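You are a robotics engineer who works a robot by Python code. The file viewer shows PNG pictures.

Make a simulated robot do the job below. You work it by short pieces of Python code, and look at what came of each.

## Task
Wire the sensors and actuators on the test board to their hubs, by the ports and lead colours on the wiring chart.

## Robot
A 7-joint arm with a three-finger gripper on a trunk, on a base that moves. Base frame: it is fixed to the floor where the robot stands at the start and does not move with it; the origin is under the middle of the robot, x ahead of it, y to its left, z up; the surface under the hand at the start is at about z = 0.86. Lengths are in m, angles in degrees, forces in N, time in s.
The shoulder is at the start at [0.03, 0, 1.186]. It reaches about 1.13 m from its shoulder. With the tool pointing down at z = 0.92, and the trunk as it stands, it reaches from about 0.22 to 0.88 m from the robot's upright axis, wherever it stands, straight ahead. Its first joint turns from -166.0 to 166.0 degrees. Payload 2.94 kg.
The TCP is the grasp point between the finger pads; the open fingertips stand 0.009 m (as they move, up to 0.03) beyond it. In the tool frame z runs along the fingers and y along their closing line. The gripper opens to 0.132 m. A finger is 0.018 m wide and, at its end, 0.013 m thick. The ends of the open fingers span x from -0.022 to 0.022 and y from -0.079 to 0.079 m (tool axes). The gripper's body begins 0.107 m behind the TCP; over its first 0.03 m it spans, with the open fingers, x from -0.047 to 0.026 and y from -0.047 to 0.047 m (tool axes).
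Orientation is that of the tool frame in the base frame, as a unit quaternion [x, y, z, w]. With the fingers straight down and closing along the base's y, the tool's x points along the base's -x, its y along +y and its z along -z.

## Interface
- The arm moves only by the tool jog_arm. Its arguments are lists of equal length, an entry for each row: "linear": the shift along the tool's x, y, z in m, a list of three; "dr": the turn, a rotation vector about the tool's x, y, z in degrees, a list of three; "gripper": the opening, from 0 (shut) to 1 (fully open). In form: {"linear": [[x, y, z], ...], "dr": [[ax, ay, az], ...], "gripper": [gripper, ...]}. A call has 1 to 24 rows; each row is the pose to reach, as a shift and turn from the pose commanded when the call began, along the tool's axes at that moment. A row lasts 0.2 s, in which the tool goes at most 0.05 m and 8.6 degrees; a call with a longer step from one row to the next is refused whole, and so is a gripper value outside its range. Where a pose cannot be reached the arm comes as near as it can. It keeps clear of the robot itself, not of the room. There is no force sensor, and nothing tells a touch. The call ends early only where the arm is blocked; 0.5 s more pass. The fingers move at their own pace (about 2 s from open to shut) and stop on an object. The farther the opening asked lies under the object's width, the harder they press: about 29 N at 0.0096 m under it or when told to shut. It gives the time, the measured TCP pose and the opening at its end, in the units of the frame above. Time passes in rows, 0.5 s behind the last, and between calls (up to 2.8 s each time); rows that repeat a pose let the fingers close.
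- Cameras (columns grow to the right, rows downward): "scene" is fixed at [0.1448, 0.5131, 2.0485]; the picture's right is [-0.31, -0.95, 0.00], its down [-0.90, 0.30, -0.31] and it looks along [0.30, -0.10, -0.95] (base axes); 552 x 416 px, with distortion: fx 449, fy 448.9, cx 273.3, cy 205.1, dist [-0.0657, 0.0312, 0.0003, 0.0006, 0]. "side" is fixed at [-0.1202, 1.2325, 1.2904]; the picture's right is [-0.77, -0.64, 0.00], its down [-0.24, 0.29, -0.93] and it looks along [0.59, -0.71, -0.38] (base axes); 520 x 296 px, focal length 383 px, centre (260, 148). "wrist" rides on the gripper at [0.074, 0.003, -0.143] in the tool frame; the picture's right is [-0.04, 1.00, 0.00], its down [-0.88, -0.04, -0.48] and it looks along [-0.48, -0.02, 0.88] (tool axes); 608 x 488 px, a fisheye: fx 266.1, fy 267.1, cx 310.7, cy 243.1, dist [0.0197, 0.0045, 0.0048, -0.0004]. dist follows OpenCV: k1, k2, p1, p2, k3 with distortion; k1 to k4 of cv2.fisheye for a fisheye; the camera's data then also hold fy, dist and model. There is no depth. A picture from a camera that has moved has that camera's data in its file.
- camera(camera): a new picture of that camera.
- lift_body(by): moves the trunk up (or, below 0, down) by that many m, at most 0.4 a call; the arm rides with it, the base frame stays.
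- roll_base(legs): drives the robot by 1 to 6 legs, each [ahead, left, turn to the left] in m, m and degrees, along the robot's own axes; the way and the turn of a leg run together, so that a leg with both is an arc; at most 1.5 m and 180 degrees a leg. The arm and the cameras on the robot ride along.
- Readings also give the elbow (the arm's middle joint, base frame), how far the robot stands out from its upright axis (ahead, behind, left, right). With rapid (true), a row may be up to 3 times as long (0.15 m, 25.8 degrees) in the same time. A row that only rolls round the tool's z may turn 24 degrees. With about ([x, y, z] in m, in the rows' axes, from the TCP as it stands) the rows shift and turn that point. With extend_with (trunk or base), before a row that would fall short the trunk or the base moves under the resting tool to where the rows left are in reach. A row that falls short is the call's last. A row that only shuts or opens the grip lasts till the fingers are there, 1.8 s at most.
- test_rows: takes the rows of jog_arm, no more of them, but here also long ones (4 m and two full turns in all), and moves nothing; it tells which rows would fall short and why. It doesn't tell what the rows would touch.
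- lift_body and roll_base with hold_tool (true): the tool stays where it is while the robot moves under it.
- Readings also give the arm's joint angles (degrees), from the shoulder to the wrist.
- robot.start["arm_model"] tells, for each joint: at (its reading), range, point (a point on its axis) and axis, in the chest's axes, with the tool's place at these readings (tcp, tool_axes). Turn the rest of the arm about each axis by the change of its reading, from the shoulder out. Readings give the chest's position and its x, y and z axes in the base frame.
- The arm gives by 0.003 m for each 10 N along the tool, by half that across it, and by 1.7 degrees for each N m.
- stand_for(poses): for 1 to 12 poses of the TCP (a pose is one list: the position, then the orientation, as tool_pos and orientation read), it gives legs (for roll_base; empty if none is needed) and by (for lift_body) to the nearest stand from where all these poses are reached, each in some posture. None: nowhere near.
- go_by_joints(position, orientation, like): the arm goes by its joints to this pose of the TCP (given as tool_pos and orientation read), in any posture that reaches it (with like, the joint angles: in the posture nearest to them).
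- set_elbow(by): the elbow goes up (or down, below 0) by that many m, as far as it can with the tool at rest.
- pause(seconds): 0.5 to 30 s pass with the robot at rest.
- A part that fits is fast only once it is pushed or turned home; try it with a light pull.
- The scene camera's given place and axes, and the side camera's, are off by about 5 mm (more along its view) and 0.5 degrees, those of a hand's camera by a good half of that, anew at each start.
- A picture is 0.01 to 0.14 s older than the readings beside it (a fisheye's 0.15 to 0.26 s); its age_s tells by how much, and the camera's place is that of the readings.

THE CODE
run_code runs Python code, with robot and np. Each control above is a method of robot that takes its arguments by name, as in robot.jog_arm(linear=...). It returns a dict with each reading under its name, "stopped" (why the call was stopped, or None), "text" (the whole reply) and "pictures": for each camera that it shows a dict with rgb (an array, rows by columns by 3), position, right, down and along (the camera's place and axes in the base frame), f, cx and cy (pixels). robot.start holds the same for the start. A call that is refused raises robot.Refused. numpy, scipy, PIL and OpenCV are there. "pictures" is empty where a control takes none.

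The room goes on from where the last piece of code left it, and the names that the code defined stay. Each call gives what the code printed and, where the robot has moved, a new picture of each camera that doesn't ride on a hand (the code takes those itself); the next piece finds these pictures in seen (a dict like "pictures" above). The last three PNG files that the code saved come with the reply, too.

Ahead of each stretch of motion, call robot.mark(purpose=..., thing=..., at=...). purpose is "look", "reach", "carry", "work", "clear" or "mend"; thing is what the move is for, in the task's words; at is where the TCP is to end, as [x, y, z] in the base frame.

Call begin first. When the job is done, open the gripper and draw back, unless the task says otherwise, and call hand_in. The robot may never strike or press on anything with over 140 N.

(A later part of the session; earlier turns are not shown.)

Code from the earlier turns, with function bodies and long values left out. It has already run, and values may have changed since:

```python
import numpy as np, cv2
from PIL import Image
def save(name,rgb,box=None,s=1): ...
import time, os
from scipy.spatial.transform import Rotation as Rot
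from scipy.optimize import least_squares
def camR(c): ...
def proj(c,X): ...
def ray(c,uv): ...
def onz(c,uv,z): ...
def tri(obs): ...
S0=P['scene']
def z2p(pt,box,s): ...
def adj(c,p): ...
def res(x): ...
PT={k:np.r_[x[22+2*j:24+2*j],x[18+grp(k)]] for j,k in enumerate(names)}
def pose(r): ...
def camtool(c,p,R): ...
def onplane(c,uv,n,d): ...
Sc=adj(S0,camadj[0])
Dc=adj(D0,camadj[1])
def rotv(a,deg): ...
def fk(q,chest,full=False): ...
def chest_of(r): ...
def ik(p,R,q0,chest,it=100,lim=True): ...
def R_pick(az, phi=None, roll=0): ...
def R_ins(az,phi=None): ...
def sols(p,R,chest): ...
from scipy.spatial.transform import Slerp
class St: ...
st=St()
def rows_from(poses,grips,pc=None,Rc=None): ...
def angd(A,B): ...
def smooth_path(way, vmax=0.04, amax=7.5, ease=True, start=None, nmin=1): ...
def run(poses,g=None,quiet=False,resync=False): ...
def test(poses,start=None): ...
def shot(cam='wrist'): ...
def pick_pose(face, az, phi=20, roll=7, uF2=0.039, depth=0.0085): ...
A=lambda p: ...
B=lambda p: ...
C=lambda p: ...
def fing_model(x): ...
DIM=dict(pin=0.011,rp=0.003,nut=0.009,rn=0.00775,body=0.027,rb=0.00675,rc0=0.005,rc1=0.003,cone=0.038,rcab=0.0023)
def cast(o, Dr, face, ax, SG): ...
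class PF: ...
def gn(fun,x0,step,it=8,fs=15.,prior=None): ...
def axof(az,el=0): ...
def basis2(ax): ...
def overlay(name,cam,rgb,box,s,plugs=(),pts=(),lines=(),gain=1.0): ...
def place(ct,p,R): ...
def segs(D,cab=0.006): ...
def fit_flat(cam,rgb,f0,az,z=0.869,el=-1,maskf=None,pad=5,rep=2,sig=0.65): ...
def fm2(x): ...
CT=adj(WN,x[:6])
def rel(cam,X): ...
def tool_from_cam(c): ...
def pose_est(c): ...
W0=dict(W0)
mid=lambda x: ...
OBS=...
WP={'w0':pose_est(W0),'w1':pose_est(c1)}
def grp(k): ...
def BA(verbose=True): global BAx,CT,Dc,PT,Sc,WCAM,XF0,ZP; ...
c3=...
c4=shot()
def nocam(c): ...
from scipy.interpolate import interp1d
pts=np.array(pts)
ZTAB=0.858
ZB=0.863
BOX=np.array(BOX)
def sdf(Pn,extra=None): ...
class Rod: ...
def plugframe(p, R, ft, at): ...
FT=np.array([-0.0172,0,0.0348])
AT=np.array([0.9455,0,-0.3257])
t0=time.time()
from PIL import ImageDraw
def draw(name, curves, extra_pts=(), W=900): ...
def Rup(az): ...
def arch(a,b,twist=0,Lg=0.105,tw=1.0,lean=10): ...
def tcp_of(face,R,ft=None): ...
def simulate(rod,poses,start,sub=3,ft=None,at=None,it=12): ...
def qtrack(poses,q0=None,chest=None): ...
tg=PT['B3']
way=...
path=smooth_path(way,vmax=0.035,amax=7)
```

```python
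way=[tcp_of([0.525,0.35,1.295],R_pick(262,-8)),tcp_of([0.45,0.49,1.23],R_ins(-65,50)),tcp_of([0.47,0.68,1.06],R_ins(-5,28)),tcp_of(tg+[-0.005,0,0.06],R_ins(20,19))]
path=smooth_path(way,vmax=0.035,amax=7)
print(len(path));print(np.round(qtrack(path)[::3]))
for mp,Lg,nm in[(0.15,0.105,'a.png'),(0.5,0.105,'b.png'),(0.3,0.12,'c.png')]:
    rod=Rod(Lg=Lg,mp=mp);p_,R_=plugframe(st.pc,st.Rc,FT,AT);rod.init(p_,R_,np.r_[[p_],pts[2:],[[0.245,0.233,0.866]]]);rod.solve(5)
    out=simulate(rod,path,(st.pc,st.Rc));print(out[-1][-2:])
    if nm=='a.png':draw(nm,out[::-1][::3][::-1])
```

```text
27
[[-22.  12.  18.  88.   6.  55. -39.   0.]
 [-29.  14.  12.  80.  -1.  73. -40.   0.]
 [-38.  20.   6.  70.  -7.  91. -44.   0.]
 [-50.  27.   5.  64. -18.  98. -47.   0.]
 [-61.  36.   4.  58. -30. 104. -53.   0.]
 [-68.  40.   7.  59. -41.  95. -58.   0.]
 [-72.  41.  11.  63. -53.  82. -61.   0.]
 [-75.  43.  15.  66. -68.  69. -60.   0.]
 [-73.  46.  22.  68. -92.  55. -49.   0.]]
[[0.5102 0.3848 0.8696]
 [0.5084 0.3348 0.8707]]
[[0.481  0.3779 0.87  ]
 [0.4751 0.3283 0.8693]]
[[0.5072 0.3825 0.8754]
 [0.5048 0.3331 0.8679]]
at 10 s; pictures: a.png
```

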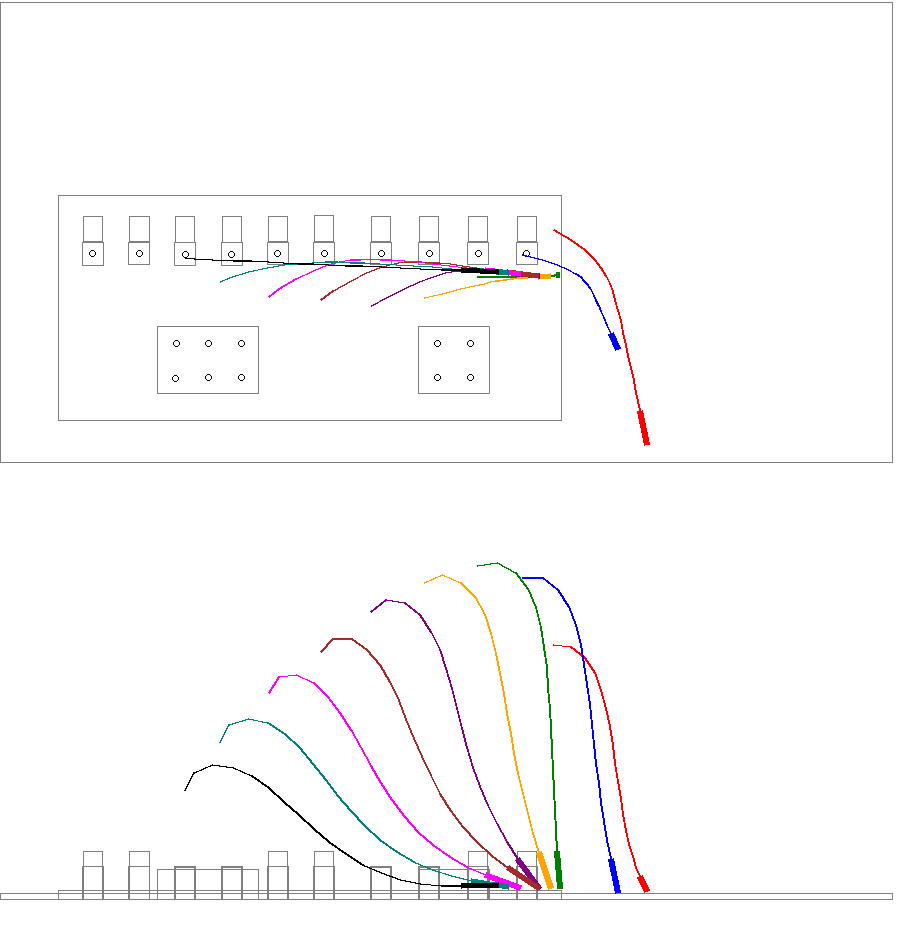

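```python
way1=[tcp_of([0.505,0.345,1.295],R_pick(262,-8)),tcp_of([0.475,0.39,1.285],R_pick(272,-22))]
path=smooth_path(way1,vmax=0.033,amax=7);print(len(path),test(path))
r=run(path)
c5=shot();s5=shot('scene');d5=shot('side')
overlay('a.png',CT,c5['rgb'],(0,0,608,488),2,[]);
save('b.png',d5['rgb'],(200,0,440,200),5)
```

```text
11 every row is in reach
t 12.9 p [0.4752 0.3864 1.3256] err mm [ 0.1 -0.7  1.9] deg [0.15 0.23 0.02] w 0.0128 q [-47.7, 23.6, 5.0, 65.6, -15.2, 101.2, -45.3] chest z 1.1848
at 13 s; pictures: scene, side, a.png, b.png
```

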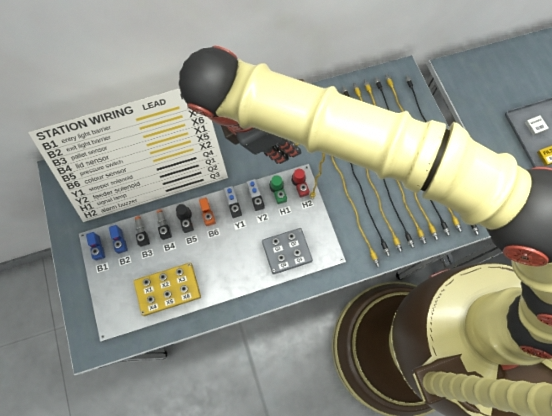

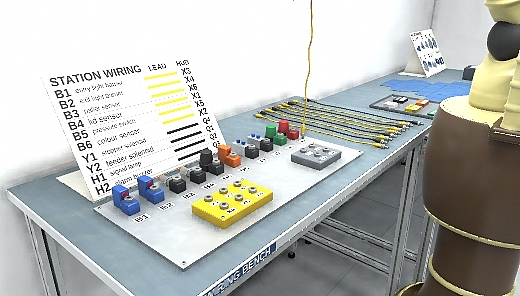

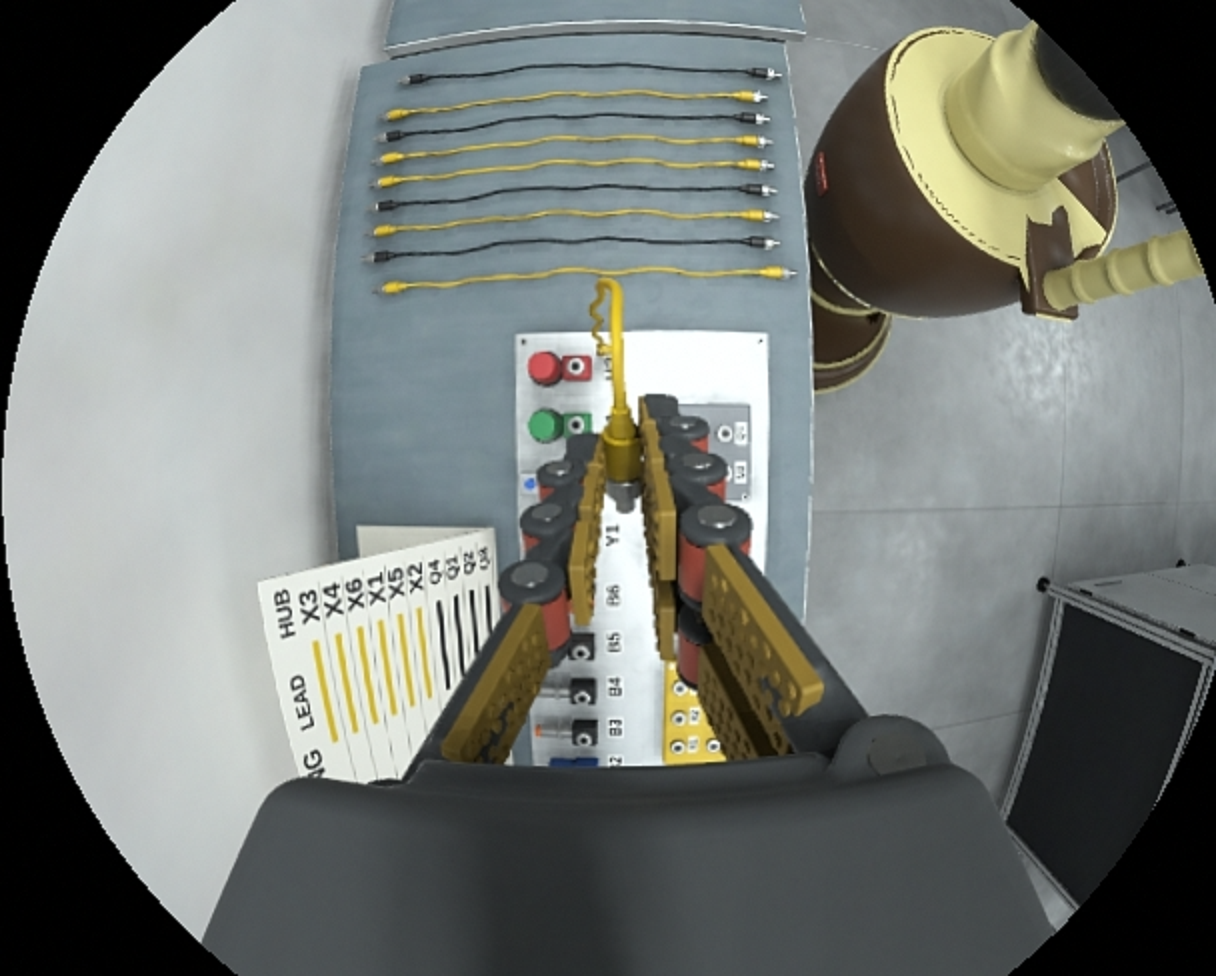

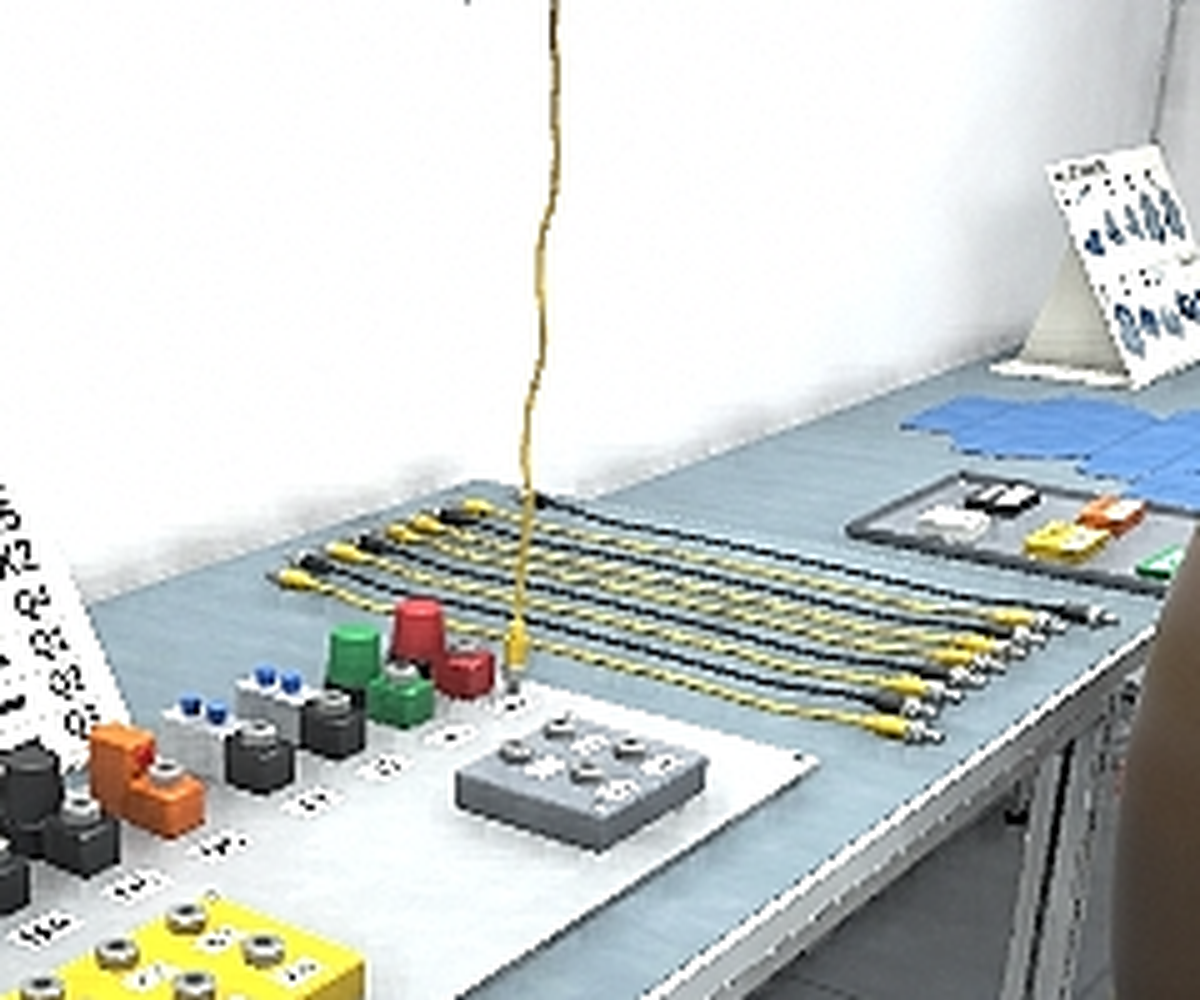

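```python
cam5=place(CT,*pose_est(c5))
print(tri([(Dc,z2p((516,650),(200,0),5)),(cam5,z2p((602,350),(0,0),2))]))
def hang_init(rod,pz,ft=None,at=None):
    p_,R_=plugframe(pz[0],pz[1],FT if ft is None else ft,AT if at is None else at);d=R_[:,0];h=np.r_[d[:2],0];h/=np.linalg.norm(h)
    rod.init(p_,R_,np.array([p_,p_+d*.03,p_+d*.03+h*.03-[0,0,.02],p_+d*.03+h*.05-[0,0,.07],p_+d*.03+h*.05-[0,0,.5]]))
    m=rod.mu;rod.mu=0
    for k in range(5):rod.solve(30)
    rod.mu=m
way=[tcp_of([0.435,0.50,1.22],R_ins(-65,50)),tcp_of([0.46,0.68,1.06],R_ins(-5,28)),tcp_of(tg+[-0.005,0,0.055],R_ins(20,19))]
path=smooth_path(way,vmax=0.033,amax=7)
for mp,Lg in[(0.15,0.105),(0.5,0.105),(0.3,0.12),(0.5,0.13)]:
    rod=Rod(Lg=Lg,mp=mp);hang_init(rod,(st.pc,st.Rc));a=rod.J[-2:].copy()
    out=simulate(rod,path,(st.pc,st.Rc));print(mp,Lg,a.ravel(),out[-1][-2:].ravel())
print(len(path),test(path))
```

```text
(array([0.5027, 0.2811, 0.8948]), [array([0.2, 0. ]), array([-0.2,  0.1])])
0.15 0.105 [0.4791 0.2732 0.9265 0.4791 0.2731 0.8765] [0.4898 0.384  0.8695 0.4849 0.3343 0.8708]
0.5 0.105 [0.4784 0.2914 0.9152 0.4784 0.2914 0.8652] [0.4861 0.3751 0.8699 0.4813 0.3253 0.8694]
0.3 0.12 [0.4793 0.2667 0.9312 0.4793 0.2666 0.8812] [0.4891 0.382  0.8748 0.4843 0.3327 0.8681]
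0.5 0.13 [0.4792 0.2684 0.9306 0.4792 0.2683 0.8806] [0.4885 0.3814 0.8772 0.4835 0.3328 0.8666]
19 every row is in reach
at 15 s; pictures: scene, side
```

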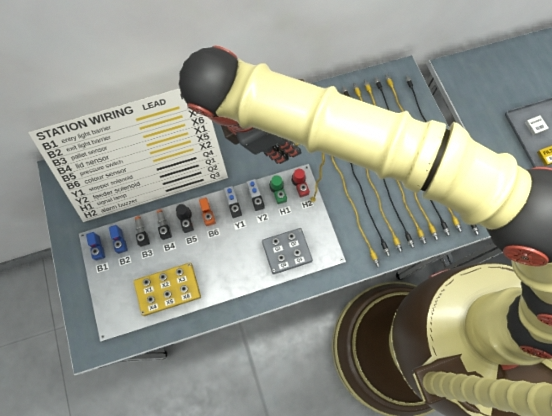

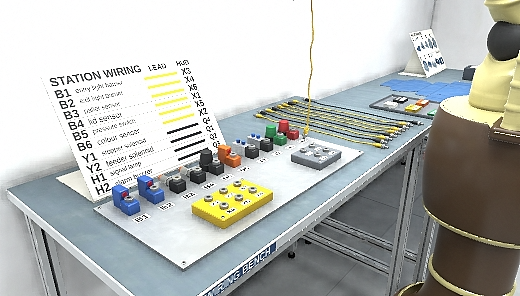

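```python
way=[tcp_of([0.42,0.50,1.22],R_ins(-65,50)),tcp_of([0.455,0.68,1.06],R_ins(-5,28)),tcp_of(tg+[-0.005,0,0.055],R_ins(20,19))]
path=smooth_path(way,vmax=0.033,amax=7)
r=run(path)
c6=shot();s6=shot('scene');d6=shot('side')
overlay('a.png',CT,c6['rgb'],(0,0,608,488),2,[]);
save('b.png',d6['rgb'],(90,80,400,270),4)
overlay('c.png',CT,c6['rgb'],(255,180,375,330),8,[],gain=1.2);
```

```text
t 20.3 p [0.5025 0.7441 0.9836] err mm [1.9 0.3 2.9] deg [ 0.19  0.3  -0.3 ] w 0.0128 q [-70.4, 46.9, 26.8, 65.6, -108.5, 50.3, -40.3] chest z 1.1845
at 21 s; pictures: scene, side, a.png, b.png, c.png
```

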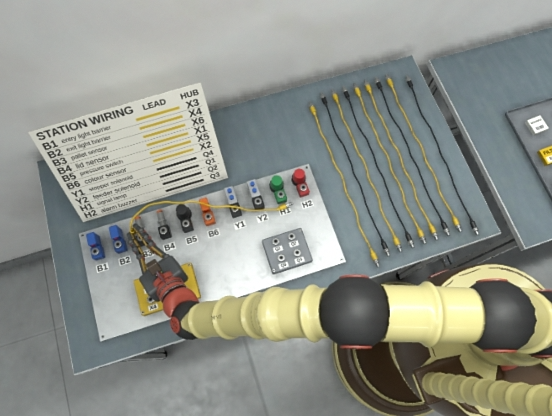

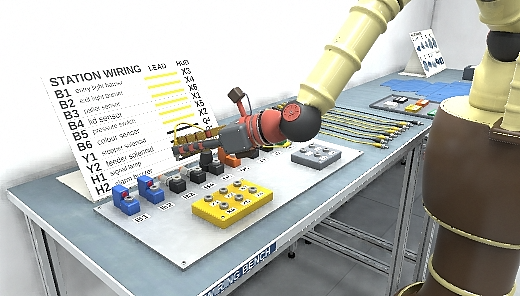

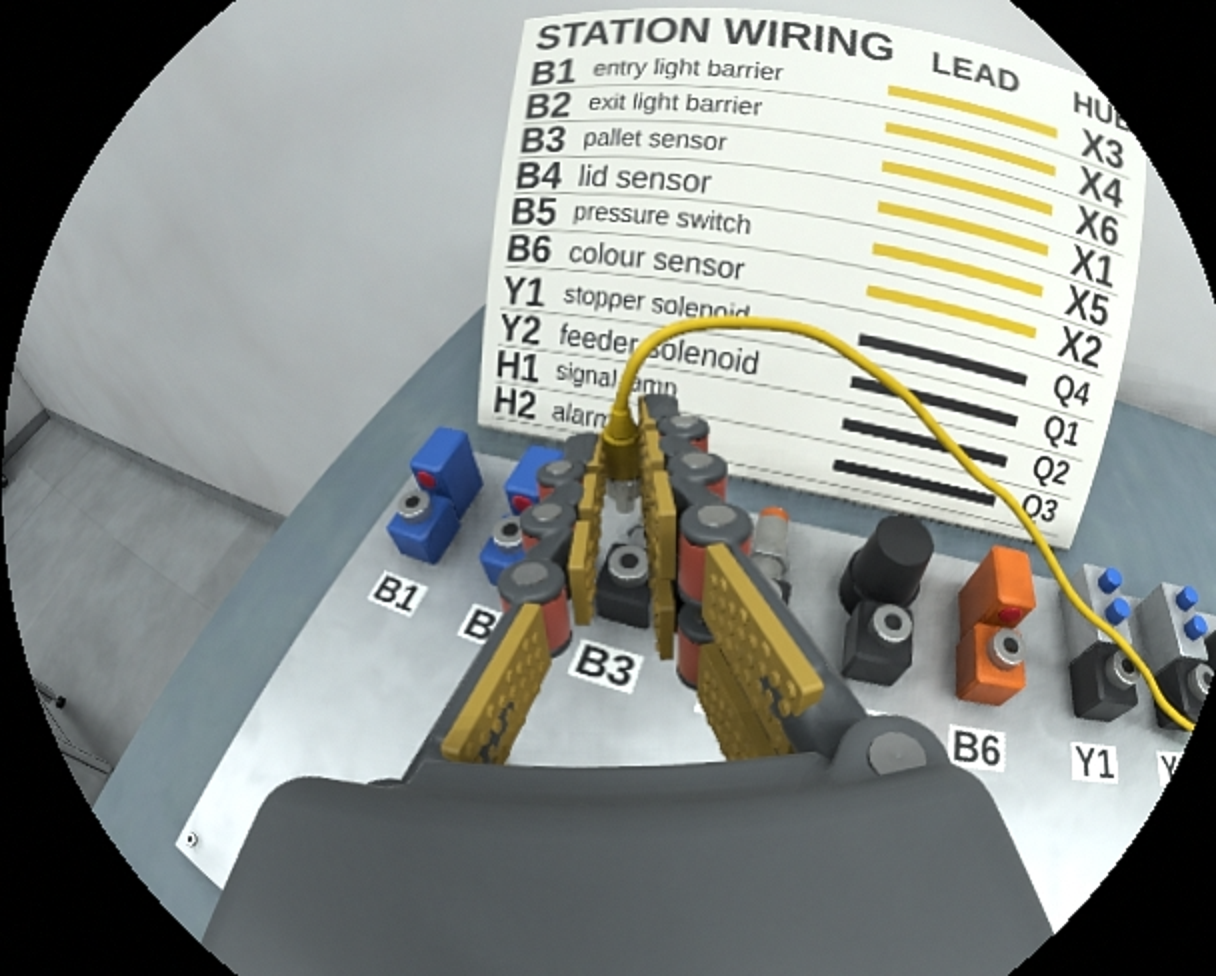

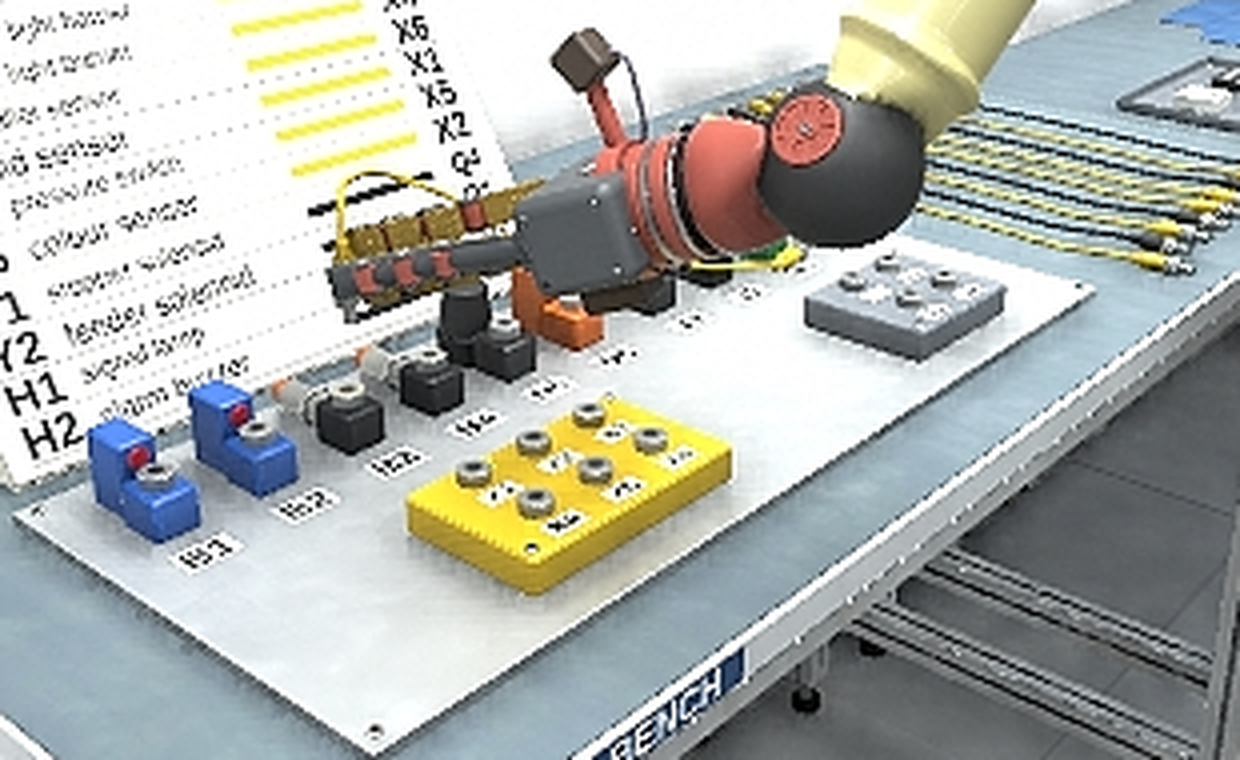

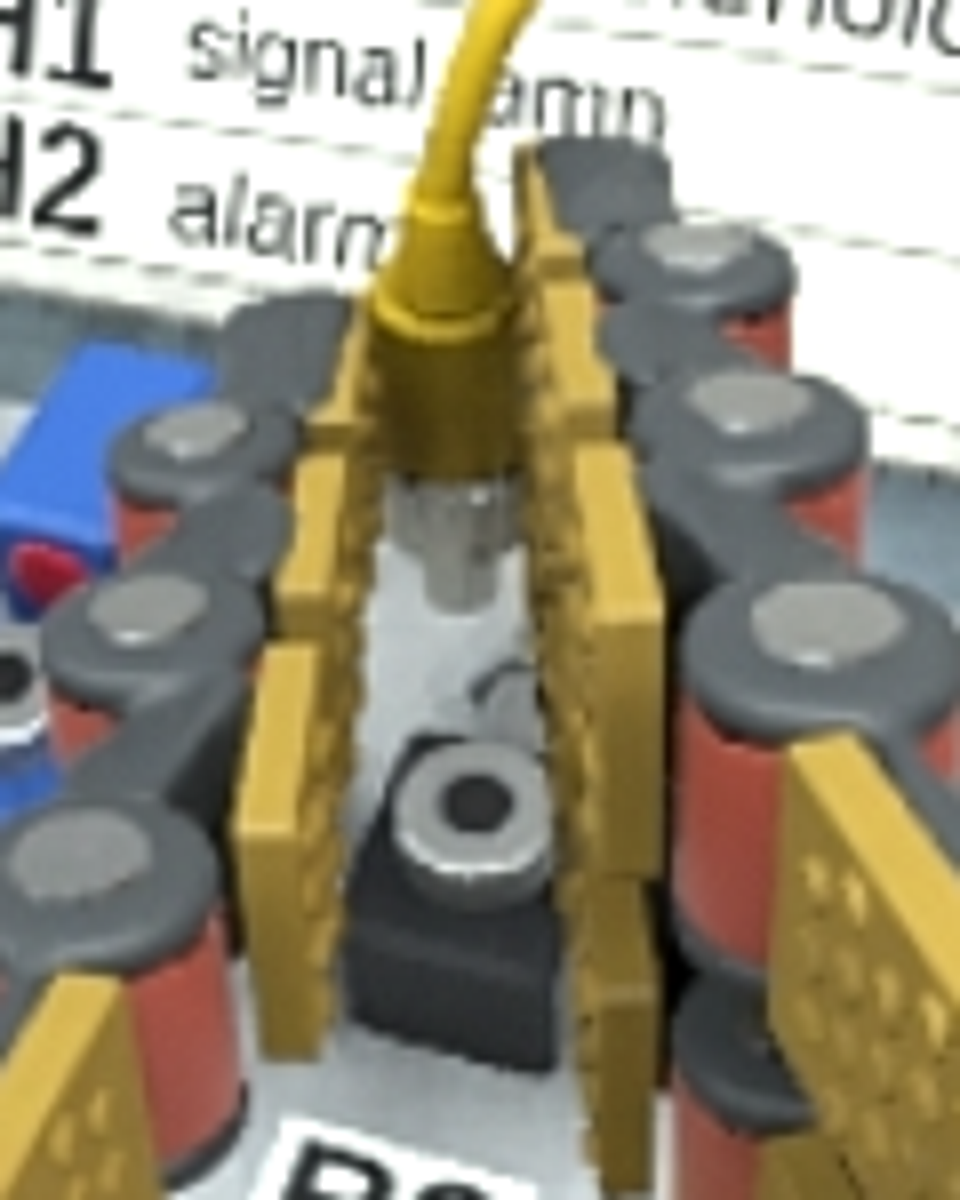

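```python
from scipy.ndimage import map_coordinates
SOCK=[k for k in PT if k[0] in'BYHXQ']
def find_sock(cam,rgb,X,search=0.005,rh=0.0039,ro=0.0072):
    g=rgb.astype(float).mean(2);res_=0.00025;n=int((search+ro)/res_)+1;a=np.arange(-n,n+1)*res_
    G=np.stack(np.meshgrid(a,a,indexing='ij'),-1).reshape(-1,2);uv=proj(cam,np.c_[G+X[:2],np.full(len(G),X[2])])
    if uv.min()<1 or uv[:,0].max()>g.shape[1]-2 or uv[:,1].max()>g.shape[0]-2:return None
    Pch=map_coordinates(g,[uv[:,1],uv[:,0]],order=1).reshape(2*n+1,2*n+1).astype(np.float32)
    m=int(ro/res_);b=np.arange(-m,m+1)*res_;rr=np.hypot(*np.meshgrid(b,b));px=np.linalg.norm(X-cam['position'])/cam['f']
    T=(1/(1+np.exp(-(rr-rh)/(0.45*px)))).astype(np.float32);M=(rr<=ro-0.3*px).astype(np.float32)
    Cc=cv2.matchTemplate(Pch,T,cv2.TM_CCOEFF_NORMED,mask=M);Cc=np.nan_to_num(Cc,nan=-1,posinf=-1,neginf=-1);i,j=np.unravel_index(Cc.argmax(),Cc.shape)
    if not(0<i<Cc.shape[0]-1 and 0<j<Cc.shape[1]-1):return None
    di=.5*(Cc[i-1,j]-Cc[i+1,j])/(Cc[i-1,j]-2*Cc[i,j]+Cc[i+1,j]);dj=.5*(Cc[i,j-1]-Cc[i,j+1])/(Cc[i,j-1]-2*Cc[i,j]+Cc[i,j+1])
    Y=X+np.r_[(i+di+m-n)*res_,(j+dj+m-n)*res_,0];return proj(cam,Y)[0],Y,Cc[i,j]
def sock_obs(cam,rgb,thr=0.85,skip=(),search=0.005,pr=True):
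    o={}
    for k in SOCK:
        if k in skip:continue
        if cam.get('model')=='fisheye' and np.hypot(*(proj(cam,PT[k])[0]-[310,243]))>295:continue
        f=find_sock(cam,rgb,PT[k],search)
        if f and f[2]>thr:
            o[k]=f[0]
            if pr:print('  ',k,np.round((f[1]-PT[k])[:2]*1000,1),round(float(f[2]),2),end=';')
    if pr:print()
    return o
OBS=[o for o in OBS if not(o[0][0] in'BYHXQ' and o[1] in('scene','w0'))]
for key,c in[('w0',W0),('w4',c4),('w5',c5),('w6',c6)]:
    WP[key]=pose_est(c);print(key)
    for k,uv in sock_obs(place(CT,*WP[key]),c['rgb'],0.88).items():OBS.append((k,key,uv,0.25))
print('scene')
for k,uv in sock_obs(Sc,S0['rgb'],0.6).items():OBS.append((k,'scene',uv,0.2))
BA()
for k in SOCK:print(k,PT[k])
```

```text
w0
   B4 [0.6 2.5] 0.9;   B5 [-0.   1.7] 0.97;   B6 [0.1 1.5] 0.98;   H1 [0.4 1.3] 0.99;   H2 [1.  0.8] 0.93;   Q1 [-0.6  1.1] 0.99;   Q2 [-0.2  0.8] 0.99;   Q3 [-0.7  0.7] 0.99;   Q4 [-0.6  0.6] 0.98;   Y1 [0.1 2.3] 0.98;   Y2 [0.2 1.3] 0.99;
w4
   B5 [0.3 5. ] 0.97;   B6 [0.4 4.2] 0.98;   H1 [0.8 2.8] 0.98;   H2 [1.  2.4] 0.98;   Q1 [-0.8  3.3] 0.97;   Q2 [-0.5  2.7] 0.98;   Q3 [-1.2  3.1] 0.98;   Q4 [-1.1  2.7] 0.97;   Y1 [0.5 4.5] 0.98;   Y2 [0.7 3.1] 0.99;
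w5
   B3 [0.8 2.2] 0.97;   B4 [0.7 2.3] 0.99;   B5 [0.  1.4] 0.98;   H1 [0.3 0.8] 0.99;   H2 [0.5 0.7] 0.99;   Q4 [-1.   0.5] 0.99;   X1 [-0.5  3.4] 0.98;   X2 [-0.3  2.1] 0.97;   X3 [0.3 2.4] 0.98;   X4 [-0.7  3. ] 0.97;
w6
   B1 [2.1 3.8] 0.98;   B2 [1.4 3.3] 0.94;   B3 [2.2 1.7] 0.97;   B5 [ 1.5 -0.2] 0.97;   B6 [ 1.4 -0.8] 0.97;
scene
   B1 [1.4 0.9] 0.98;   B2 [0.7 1. ] 0.99;   B3 [1.5 0.3] 0.99;   B4 [1.4 0.5] 0.99;   B5 [ 1.  -0.1] 0.99;   B6 [ 1.  -0.3] 0.99;   H1 [ 1.5 -0.3] 0.98;   H2 [ 1.7 -0.5] 0.99;   Q1 [0.4 0. ] 0.99;   Q2 [ 0.9 -0.2] 0.99;   Q3 [ 0.3 -0.2] 0.99;   Q4 [ 0.4 -0.2] 0.98;   X1 [0.5 0.9] 0.99;   X2 [0.7 0.1] 0.99;   X3 [1.  0.5] 0.99;   X4 [0.8 0.6] 0.98;   X5 [0.7 0.6] 0.99;   X6 [0.7 0.6] 0.99;   Y1 [1.  0.6] 0.99;   Y2 [ 1.4 -0.3] 0.98;
rms 0.6059145897836838 mount [2.9638 0.8332 2.1327] [0.2899 0.2506 0.4579] [0.1251 0.251  0.0325] [0.0663 0.0835 0.0694] ztip 0.02979869406775204
[-1.5981  2.5329 -1.7783] [-0.3641 -0.2597  0.0472]
[-3.7689  2.2992  2.2391] [-0.2979 -0.079   0.1188]
z [0.8999 0.8977 0.8655 0.8645] [0.0007 0.0008 0.0015 0.0008]
w0 [ 0.3602 -0.2189  0.7928] [ 0.0395 -0.0573 -0.0469]
w1 [0.2141 0.9912 0.0076] [-0.0302  0.0001 -0.0383]
w2 [-0.7138  0.1447 -0.0926] [ 0.038   0.0069 -0.0187]
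w4 [-0.051  -0.6246 -0.3168] [-0.042  -0.0283  0.0161]
w5 [0.0864 0.028  0.1213] [ 0.0102 -0.0201 -0.0002]
w6 [ 0.1409 -0.2924 -0.4465] [-0.0233  0.0005  0.0038]
B1 [0.5321 0.8779 0.8999]
B2 [0.5321 0.816  0.8999]
B3 [0.5322 0.754  0.8999]
B4 [0.5323 0.6919 0.8999]
B5 [0.5324 0.6299 0.8999]
B6 [0.5325 0.5679 0.8999]
H1 [0.5326 0.363  0.8999]
H2 [0.5327 0.2979 0.8999]
Q1 [0.4124 0.4169 0.8977]
Q2 [0.4124 0.3728 0.8977]
Q3 [0.3665 0.4169 0.8977]
Q4 [0.3664 0.3727 0.8977]
X1 [0.4122 0.7669 0.8977]
X2 [0.4123 0.7231 0.8977]
X3 [0.4123 0.6788 0.8977]
X4 [0.366  0.7668 0.8977]
X5 [0.3662 0.7229 0.8977]
X6 [0.3662 0.6789 0.8977]
Y1 [0.5323 0.493  0.8999]
Y2 [0.5325 0.4279 0.8999]
at 21 s; pictures: none, as the robot has not moved
```

```python
def gapmask(w,margin=0.0003):
    # pixels that look through the gap between the pads
    zs=np.linspace(-0.05,0.030,20);L_=proj(CT,np.c_[np.full(20,0.009),np.full(20,-w/2+margin),zs]);
    def f(X,Y):
        D=ray(CT,np.c_[X.ravel(),Y.ravel()]);o=CT['position'];t=(0.030-o[2])/D[:,2];H=o+D*t[:,None]
        okR=(H[:,1]<w/2-margin)|(H[:,0]>0.023)|(H[:,0]<-0.05);okL=(H[:,1]>-w/2+margin)|(H[:,0]>0.010)
        return (okR&okL).reshape(X.shape)
    return f
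def at_of(a,b): # a: tilt out of the tool's x axis toward -z, b: toward +y
    a,b=np.radians([a,b]);return np.array([np.cos(a)*np.cos(b),np.sin(b),-np.sin(a)*np.cos(b)])
def fit_hand(rgb,x0,w=0.0128,sd=(0.003,0.003,0.003,4,4),rep=2):
    x=np.array(x0,float);x00=x.copy()
    for k in range(rep):
        pf=PF(CT,rgb,x[:3],at_of(*x[3:]),maskf=gapmask(w),pad=3,umax=0.039)
        x,e=gn(lambda x:pf.resid(x[:3],at_of(*x[3:])),x,[3e-4,3e-4,5e-4,1,1],prior=(x00,np.array(sd)),it=10)
    return x,e
for c in(c3,c4,c5,c6):
    x,e=fit_hand(c['rgb'],np.r_[FT,19,0]);print(x,e,'tip',x[:3]-0.013*at_of(*x[3:]))
hx=x
plug=(hx[:3],at_of(*hx[3:]))
overlay('a.png',CT,c6['rgb'],(280,190,345,270),14,[plug],gain=1.5);
d=BAx[32+6*list(WP).index('w6'):][:6];p6=WP['w6'][0]+d[:3];R6=Rot.from_rotvec(d[3:]).as_matrix()@WP['w6'][1]
def finger_lines(p,R,w=0.0128,zt=0.029):
    o=[]
    for x0,x1,sy in[(-.009,.009,-1),(-.022,-.004,1),(.004,.022,1)]:
        for y in(sy*w/2,sy*(w/2+.013)):o.append(np.array([[x0,y,zt-.025],[x0,y,zt],[x1,y,zt],[x1,y,zt-.025]])@R.T+p)
    return o
overlay('b.png',Dc,d6['rgb'],(160,130,200,190),20,[(p6+R6@plug[0],R6@plug[1])],pts=[PT['B3'],PT['B4']],lines=finger_lines(p6,R6)[:2]);
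overlay('c.png',Dc,d6['rgb'],(160,130,200,190),20);
```

```text
[-0.0153  0.0008  0.0342 21.1154 -2.2923] 8.528486064328051 tip [-0.0275  0.0013  0.0389]
[-0.0189  0.0006  0.0388 16.9    -1.2601] 9.72373333833602 tip [-0.0313  0.0009  0.0426]
[-0.019  -0.0004  0.0391 16.7087  0.4325] 23.008536035853528 tip [-0.0314 -0.0005  0.0429]
[-0.0177 -0.0002  0.0367 18.1193  0.4158] 19.079338427780446 tip [-0.03   -0.0003  0.0407]
at 21 s; pictures: a.png, b.png, c.png
```

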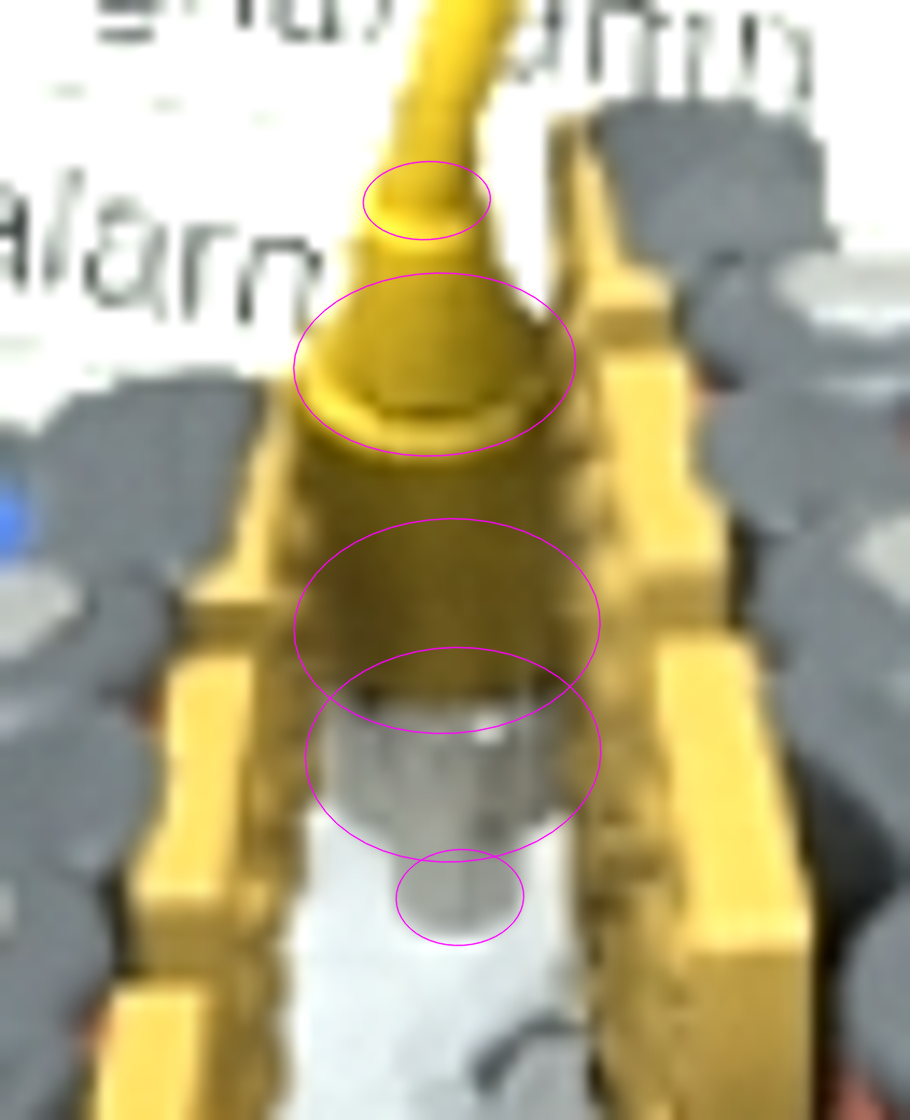

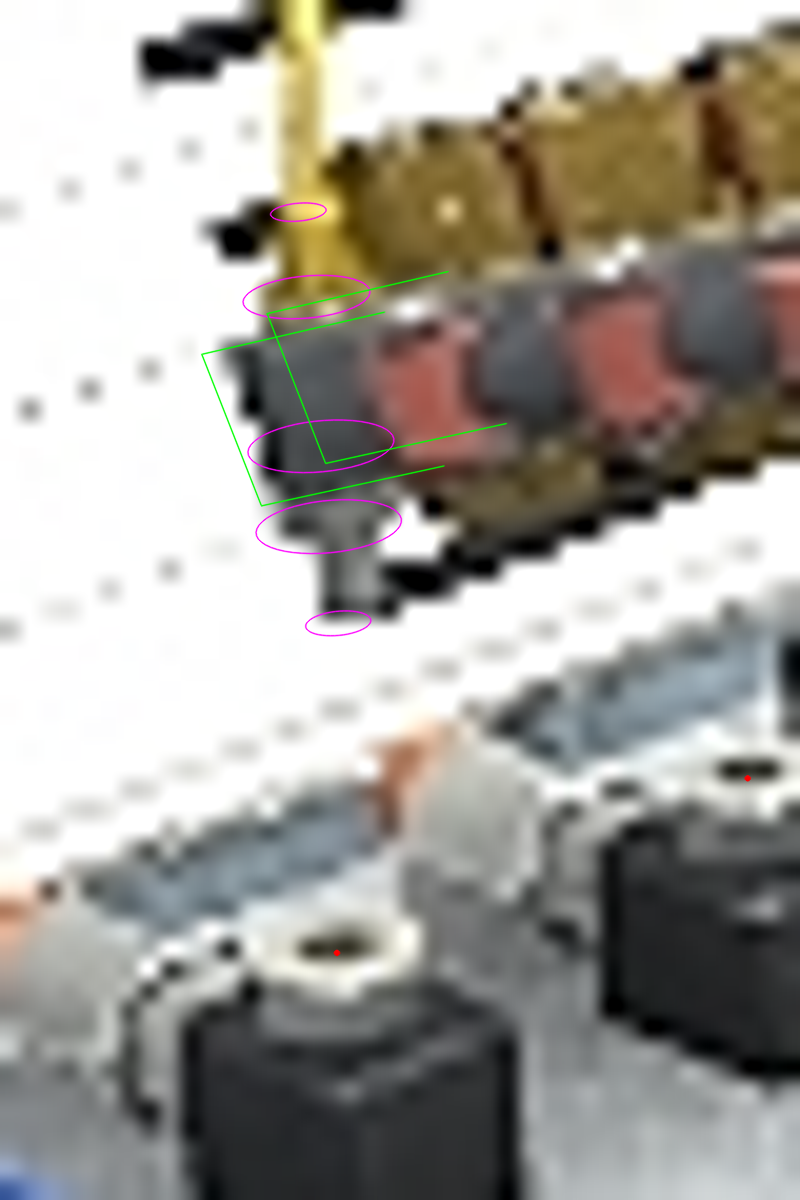

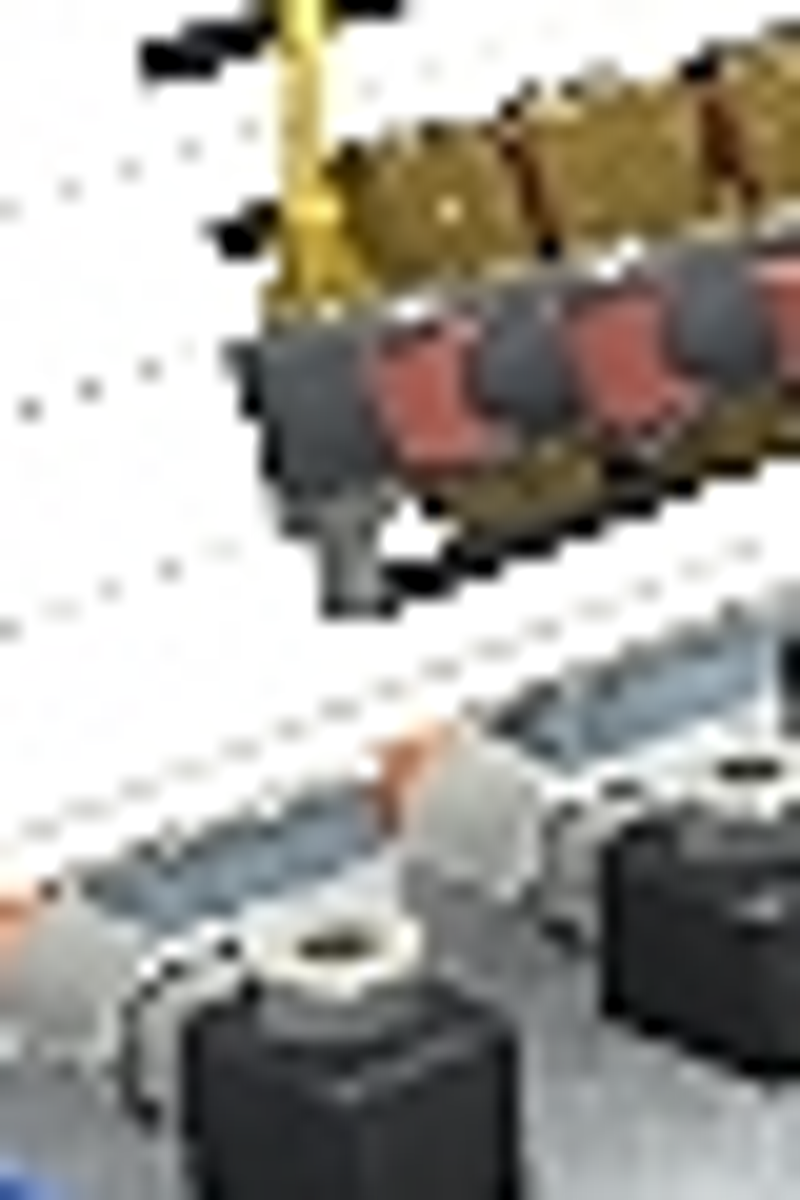

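```python
def locate(c,thr=0.88,skip=(),pr=True):
    # true tool pose from the readings and the sockets seen
    pe,Re=pose_est(c);o=sock_obs(place(CT,pe,Re),c['rgb'],thr,skip,pr=pr)
    if not o:return pe,Re
    X=np.array([PT[k] for k in o]);U=np.array(list(o.values()))
    def f(d):return np.r_[((proj(place(CT,pe+d[:3],Rot.from_rotvec(d[3:]).as_matrix()@Re),X)-U)/0.2).ravel(),d[:3]/0.0007,np.degrees(d[3:])/0.1]
    s=least_squares(f,np.zeros(6),x_scale=1e-3,loss='soft_l1',f_scale=2);d=s.x
    if pr:print('  locate: d mm',np.round(d[:3]*1e3,2),'deg',np.round(np.degrees(d[3:]),2),'res px',np.round(s.fun[:-6]*.2,1))
    return pe+d[:3],Rot.from_rotvec(d[3:]).as_matrix()@Re
def R_for(at,az):
    # tool rotation that stands the held plug upright, fingers pointing to azimuth az
    z=np.array([0,0,1.]);z=z-at*(z@at);z/=np.linalg.norm(z)
    return np.c_[[0,0,1.],axof(az),np.cross([0,0,1.],axof(az))]@np.c_[at,z,np.cross(at,z)].T
def to_cmd(pd,Rd,ptrue,Rtrue): return st.pc+(pd-ptrue),Rd@Rtrue.T@st.Rc
hand=St();hand.ft=np.array([-0.0168,-0.0002,0.035]);hand.at=at_of(17.5,0.3)
Rd=R_for(hand.at,20);pd=PT['B3']+[0,0,0.016]-Rd@hand.ft
pc_,Rc_=to_cmd(pd,Rd,p6,R6);print(pd-p6,angd(Rd,R6))
r=run(smooth_path([(pc_,Rc_)],vmax=0.015))
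c7=shot();d7=shot('side')
def check(c,d,key,plug=None,side=True):
    p,R=locate(c);ft,at=(hand.ft,hand.at) if plug is None else plug
    face=p+R@ft;ax=R@at;print('tip-socket mm',np.round((face-0.013*ax-PT[key])*1e3,1),'axis',np.round(np.degrees(ax[:2]),1))
    cam=place(CT,p,R);th=np.linspace(0,6.29,40);ring=lambda r_:PT[key]+r_*np.c_[np.cos(th),np.sin(th),0*th]
    a=overlay(None,cam,c['rgb'],(285,195,341,275),12,[(face,ax)],lines=[ring(.004),ring(.0085)],gain=1.5)
    b=overlay(None,cam,c['rgb'],(285,195,341,275),12,gain=1.5)
    Image.fromarray(np.hstack([a,b])).save('a.png')
    if side:
        u=proj(Dc,PT[key])[0].astype(int);box=(u[0]-16,u[1]-32,u[0]+16,u[1]+12)
        a=overlay(None,Dc,d['rgb'],box,20,[(face,ax)],pts=[PT[key]]);b=overlay(None,Dc,d['rgb'],box,20)
        Image.fromarray(np.hstack([a,b])).save('b.png')
    return p,R
p7,R7=check(c7,d7,'B3')
```

```text
[ 0.0038  0.0019 -0.0399] 1.8224236920538446
t 22.5 p [0.5058 0.7441 0.942 ] err mm [ 1.4 -1.5  1.2] deg [0.05 0.   0.05] w 0.0128 q [-70.3, 51.2, 28.0, 62.6, -112.3, 52.5, -37.0] chest z 1.1845
   B1 [0.4 0.3] 0.98;   B2 [0.5 0.1] 0.99;   B4 [0.5 0.3] 0.97;   B5 [0.8 0.3] 0.98;   B6 [0.9 0.2] 0.96;
  locate: d mm [-0.6  -0.27  0.03] deg [ 0.02  0.01 -0.06] res px [ 0.1  0.  -0.2  0.   0.1 -0.1  0.   0.  -0.   0.1]
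tip-socket mm [-1.1 -1.1  2.7] axis [-0.2  0.2]
at 23 s; pictures: scene, side, a.png, b.png
```

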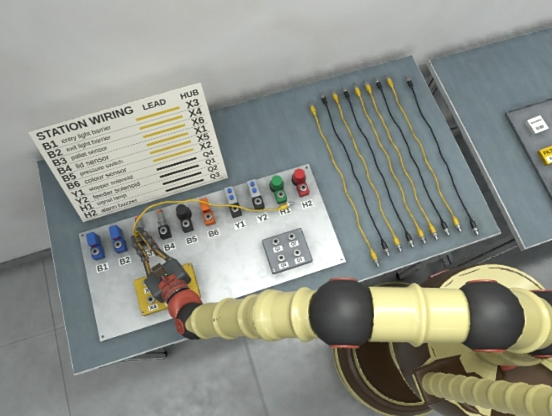

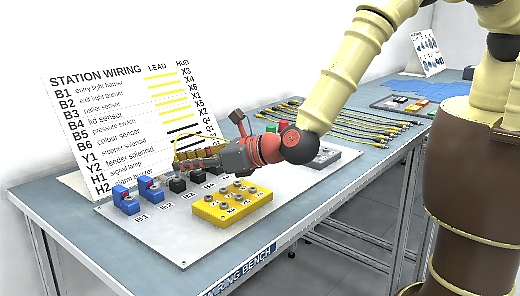

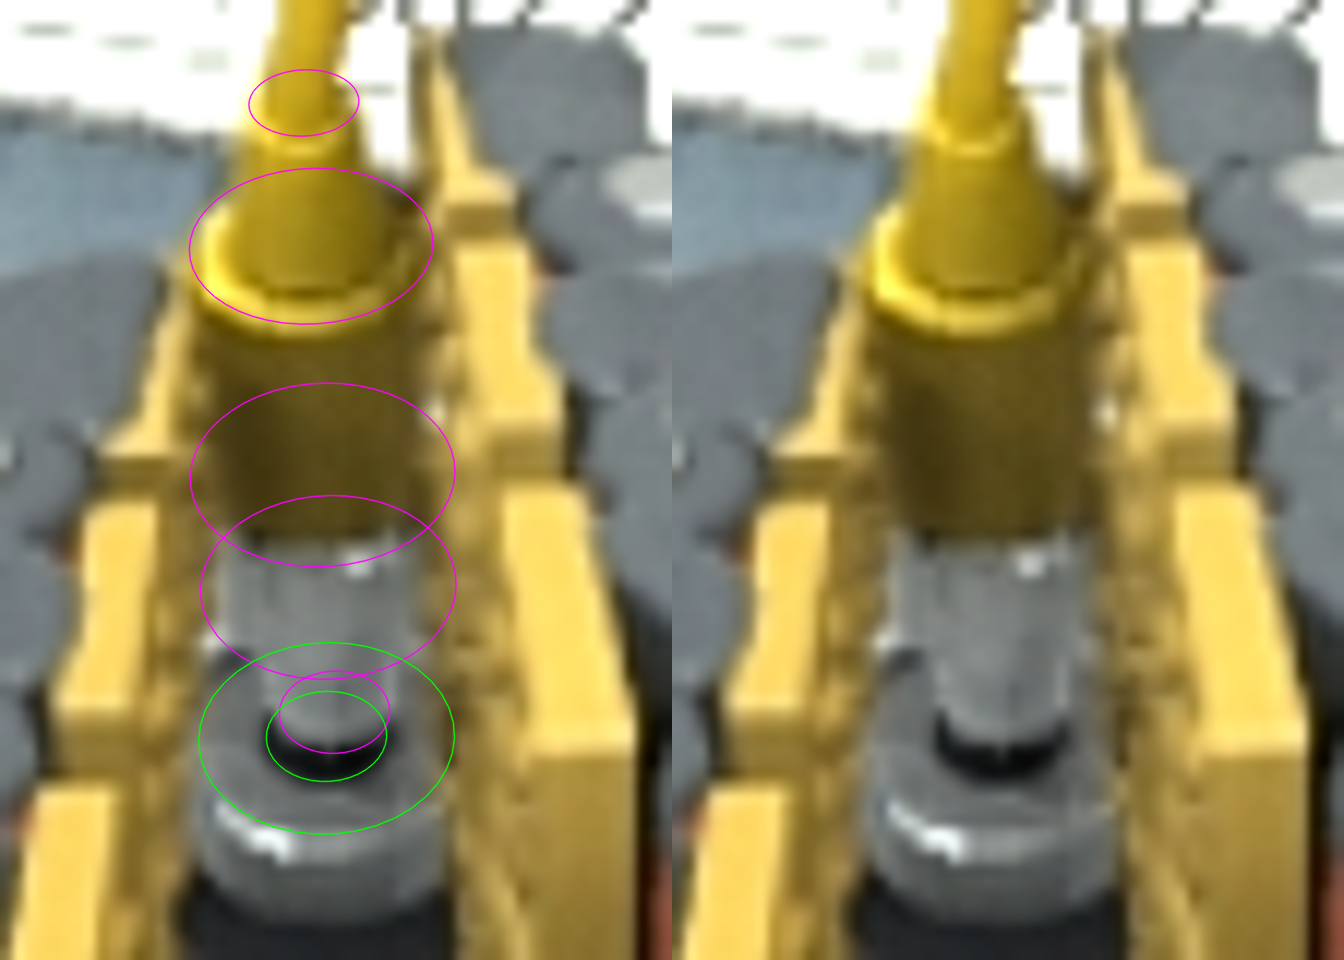

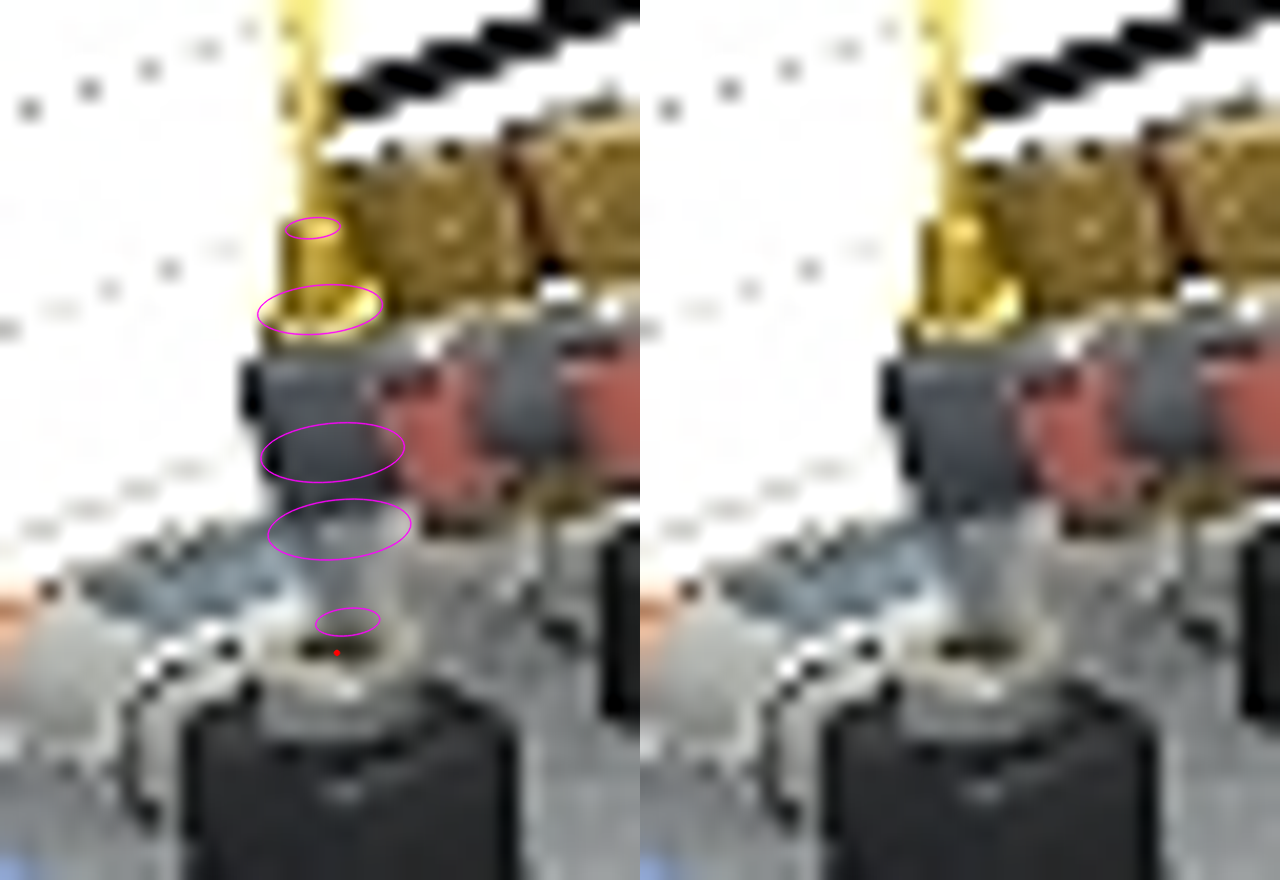

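```python
robot.mark(purpose='work',thing='yellow lead into B3',at=(st.pc+[0.001,0.001,-0.018]).tolist())
base=st.pc+0.0013*axof(20)+0.0002*axof(110);Rb=st.Rc
r=run([(base-[0,0,z],Rb) for z in(0.001,0.004,0.007,0.010,0.013,0.0155)])
c8=shot();d8=shot('side');p8,R8=check(c8,d8,'B3')
```

```text
t 24.3 p [0.506  0.7459 0.932 ] err mm [ 0.5 -0.4  6.7] deg [ 0.27 -0.47 -0.15] w 0.0128 q [-70.4, 52.8, 28.0, 61.3, -112.8, 53.1, -36.4] chest z 1.1855
   B1 [0.1 0.1] 0.98;   B2 [0.1 0.1] 0.98;   B4 [-0.1  0.6] 0.97;   B5 [0.1 0.7] 0.98;   B6 [0.1 0.8] 0.96;
  locate: d mm [-0.37 -0.49  0.38] deg [-0.  0. -0.] res px [ 0.1  0.  -0.1  0.   0.1 -0.1  0.1  0.  -0.1  0. ]
tip-socket mm [-0.6 -0.3 -6.3] axis [-0.7 -0.1]
at 24 s; pictures: scene, side, a.png, b.png
```

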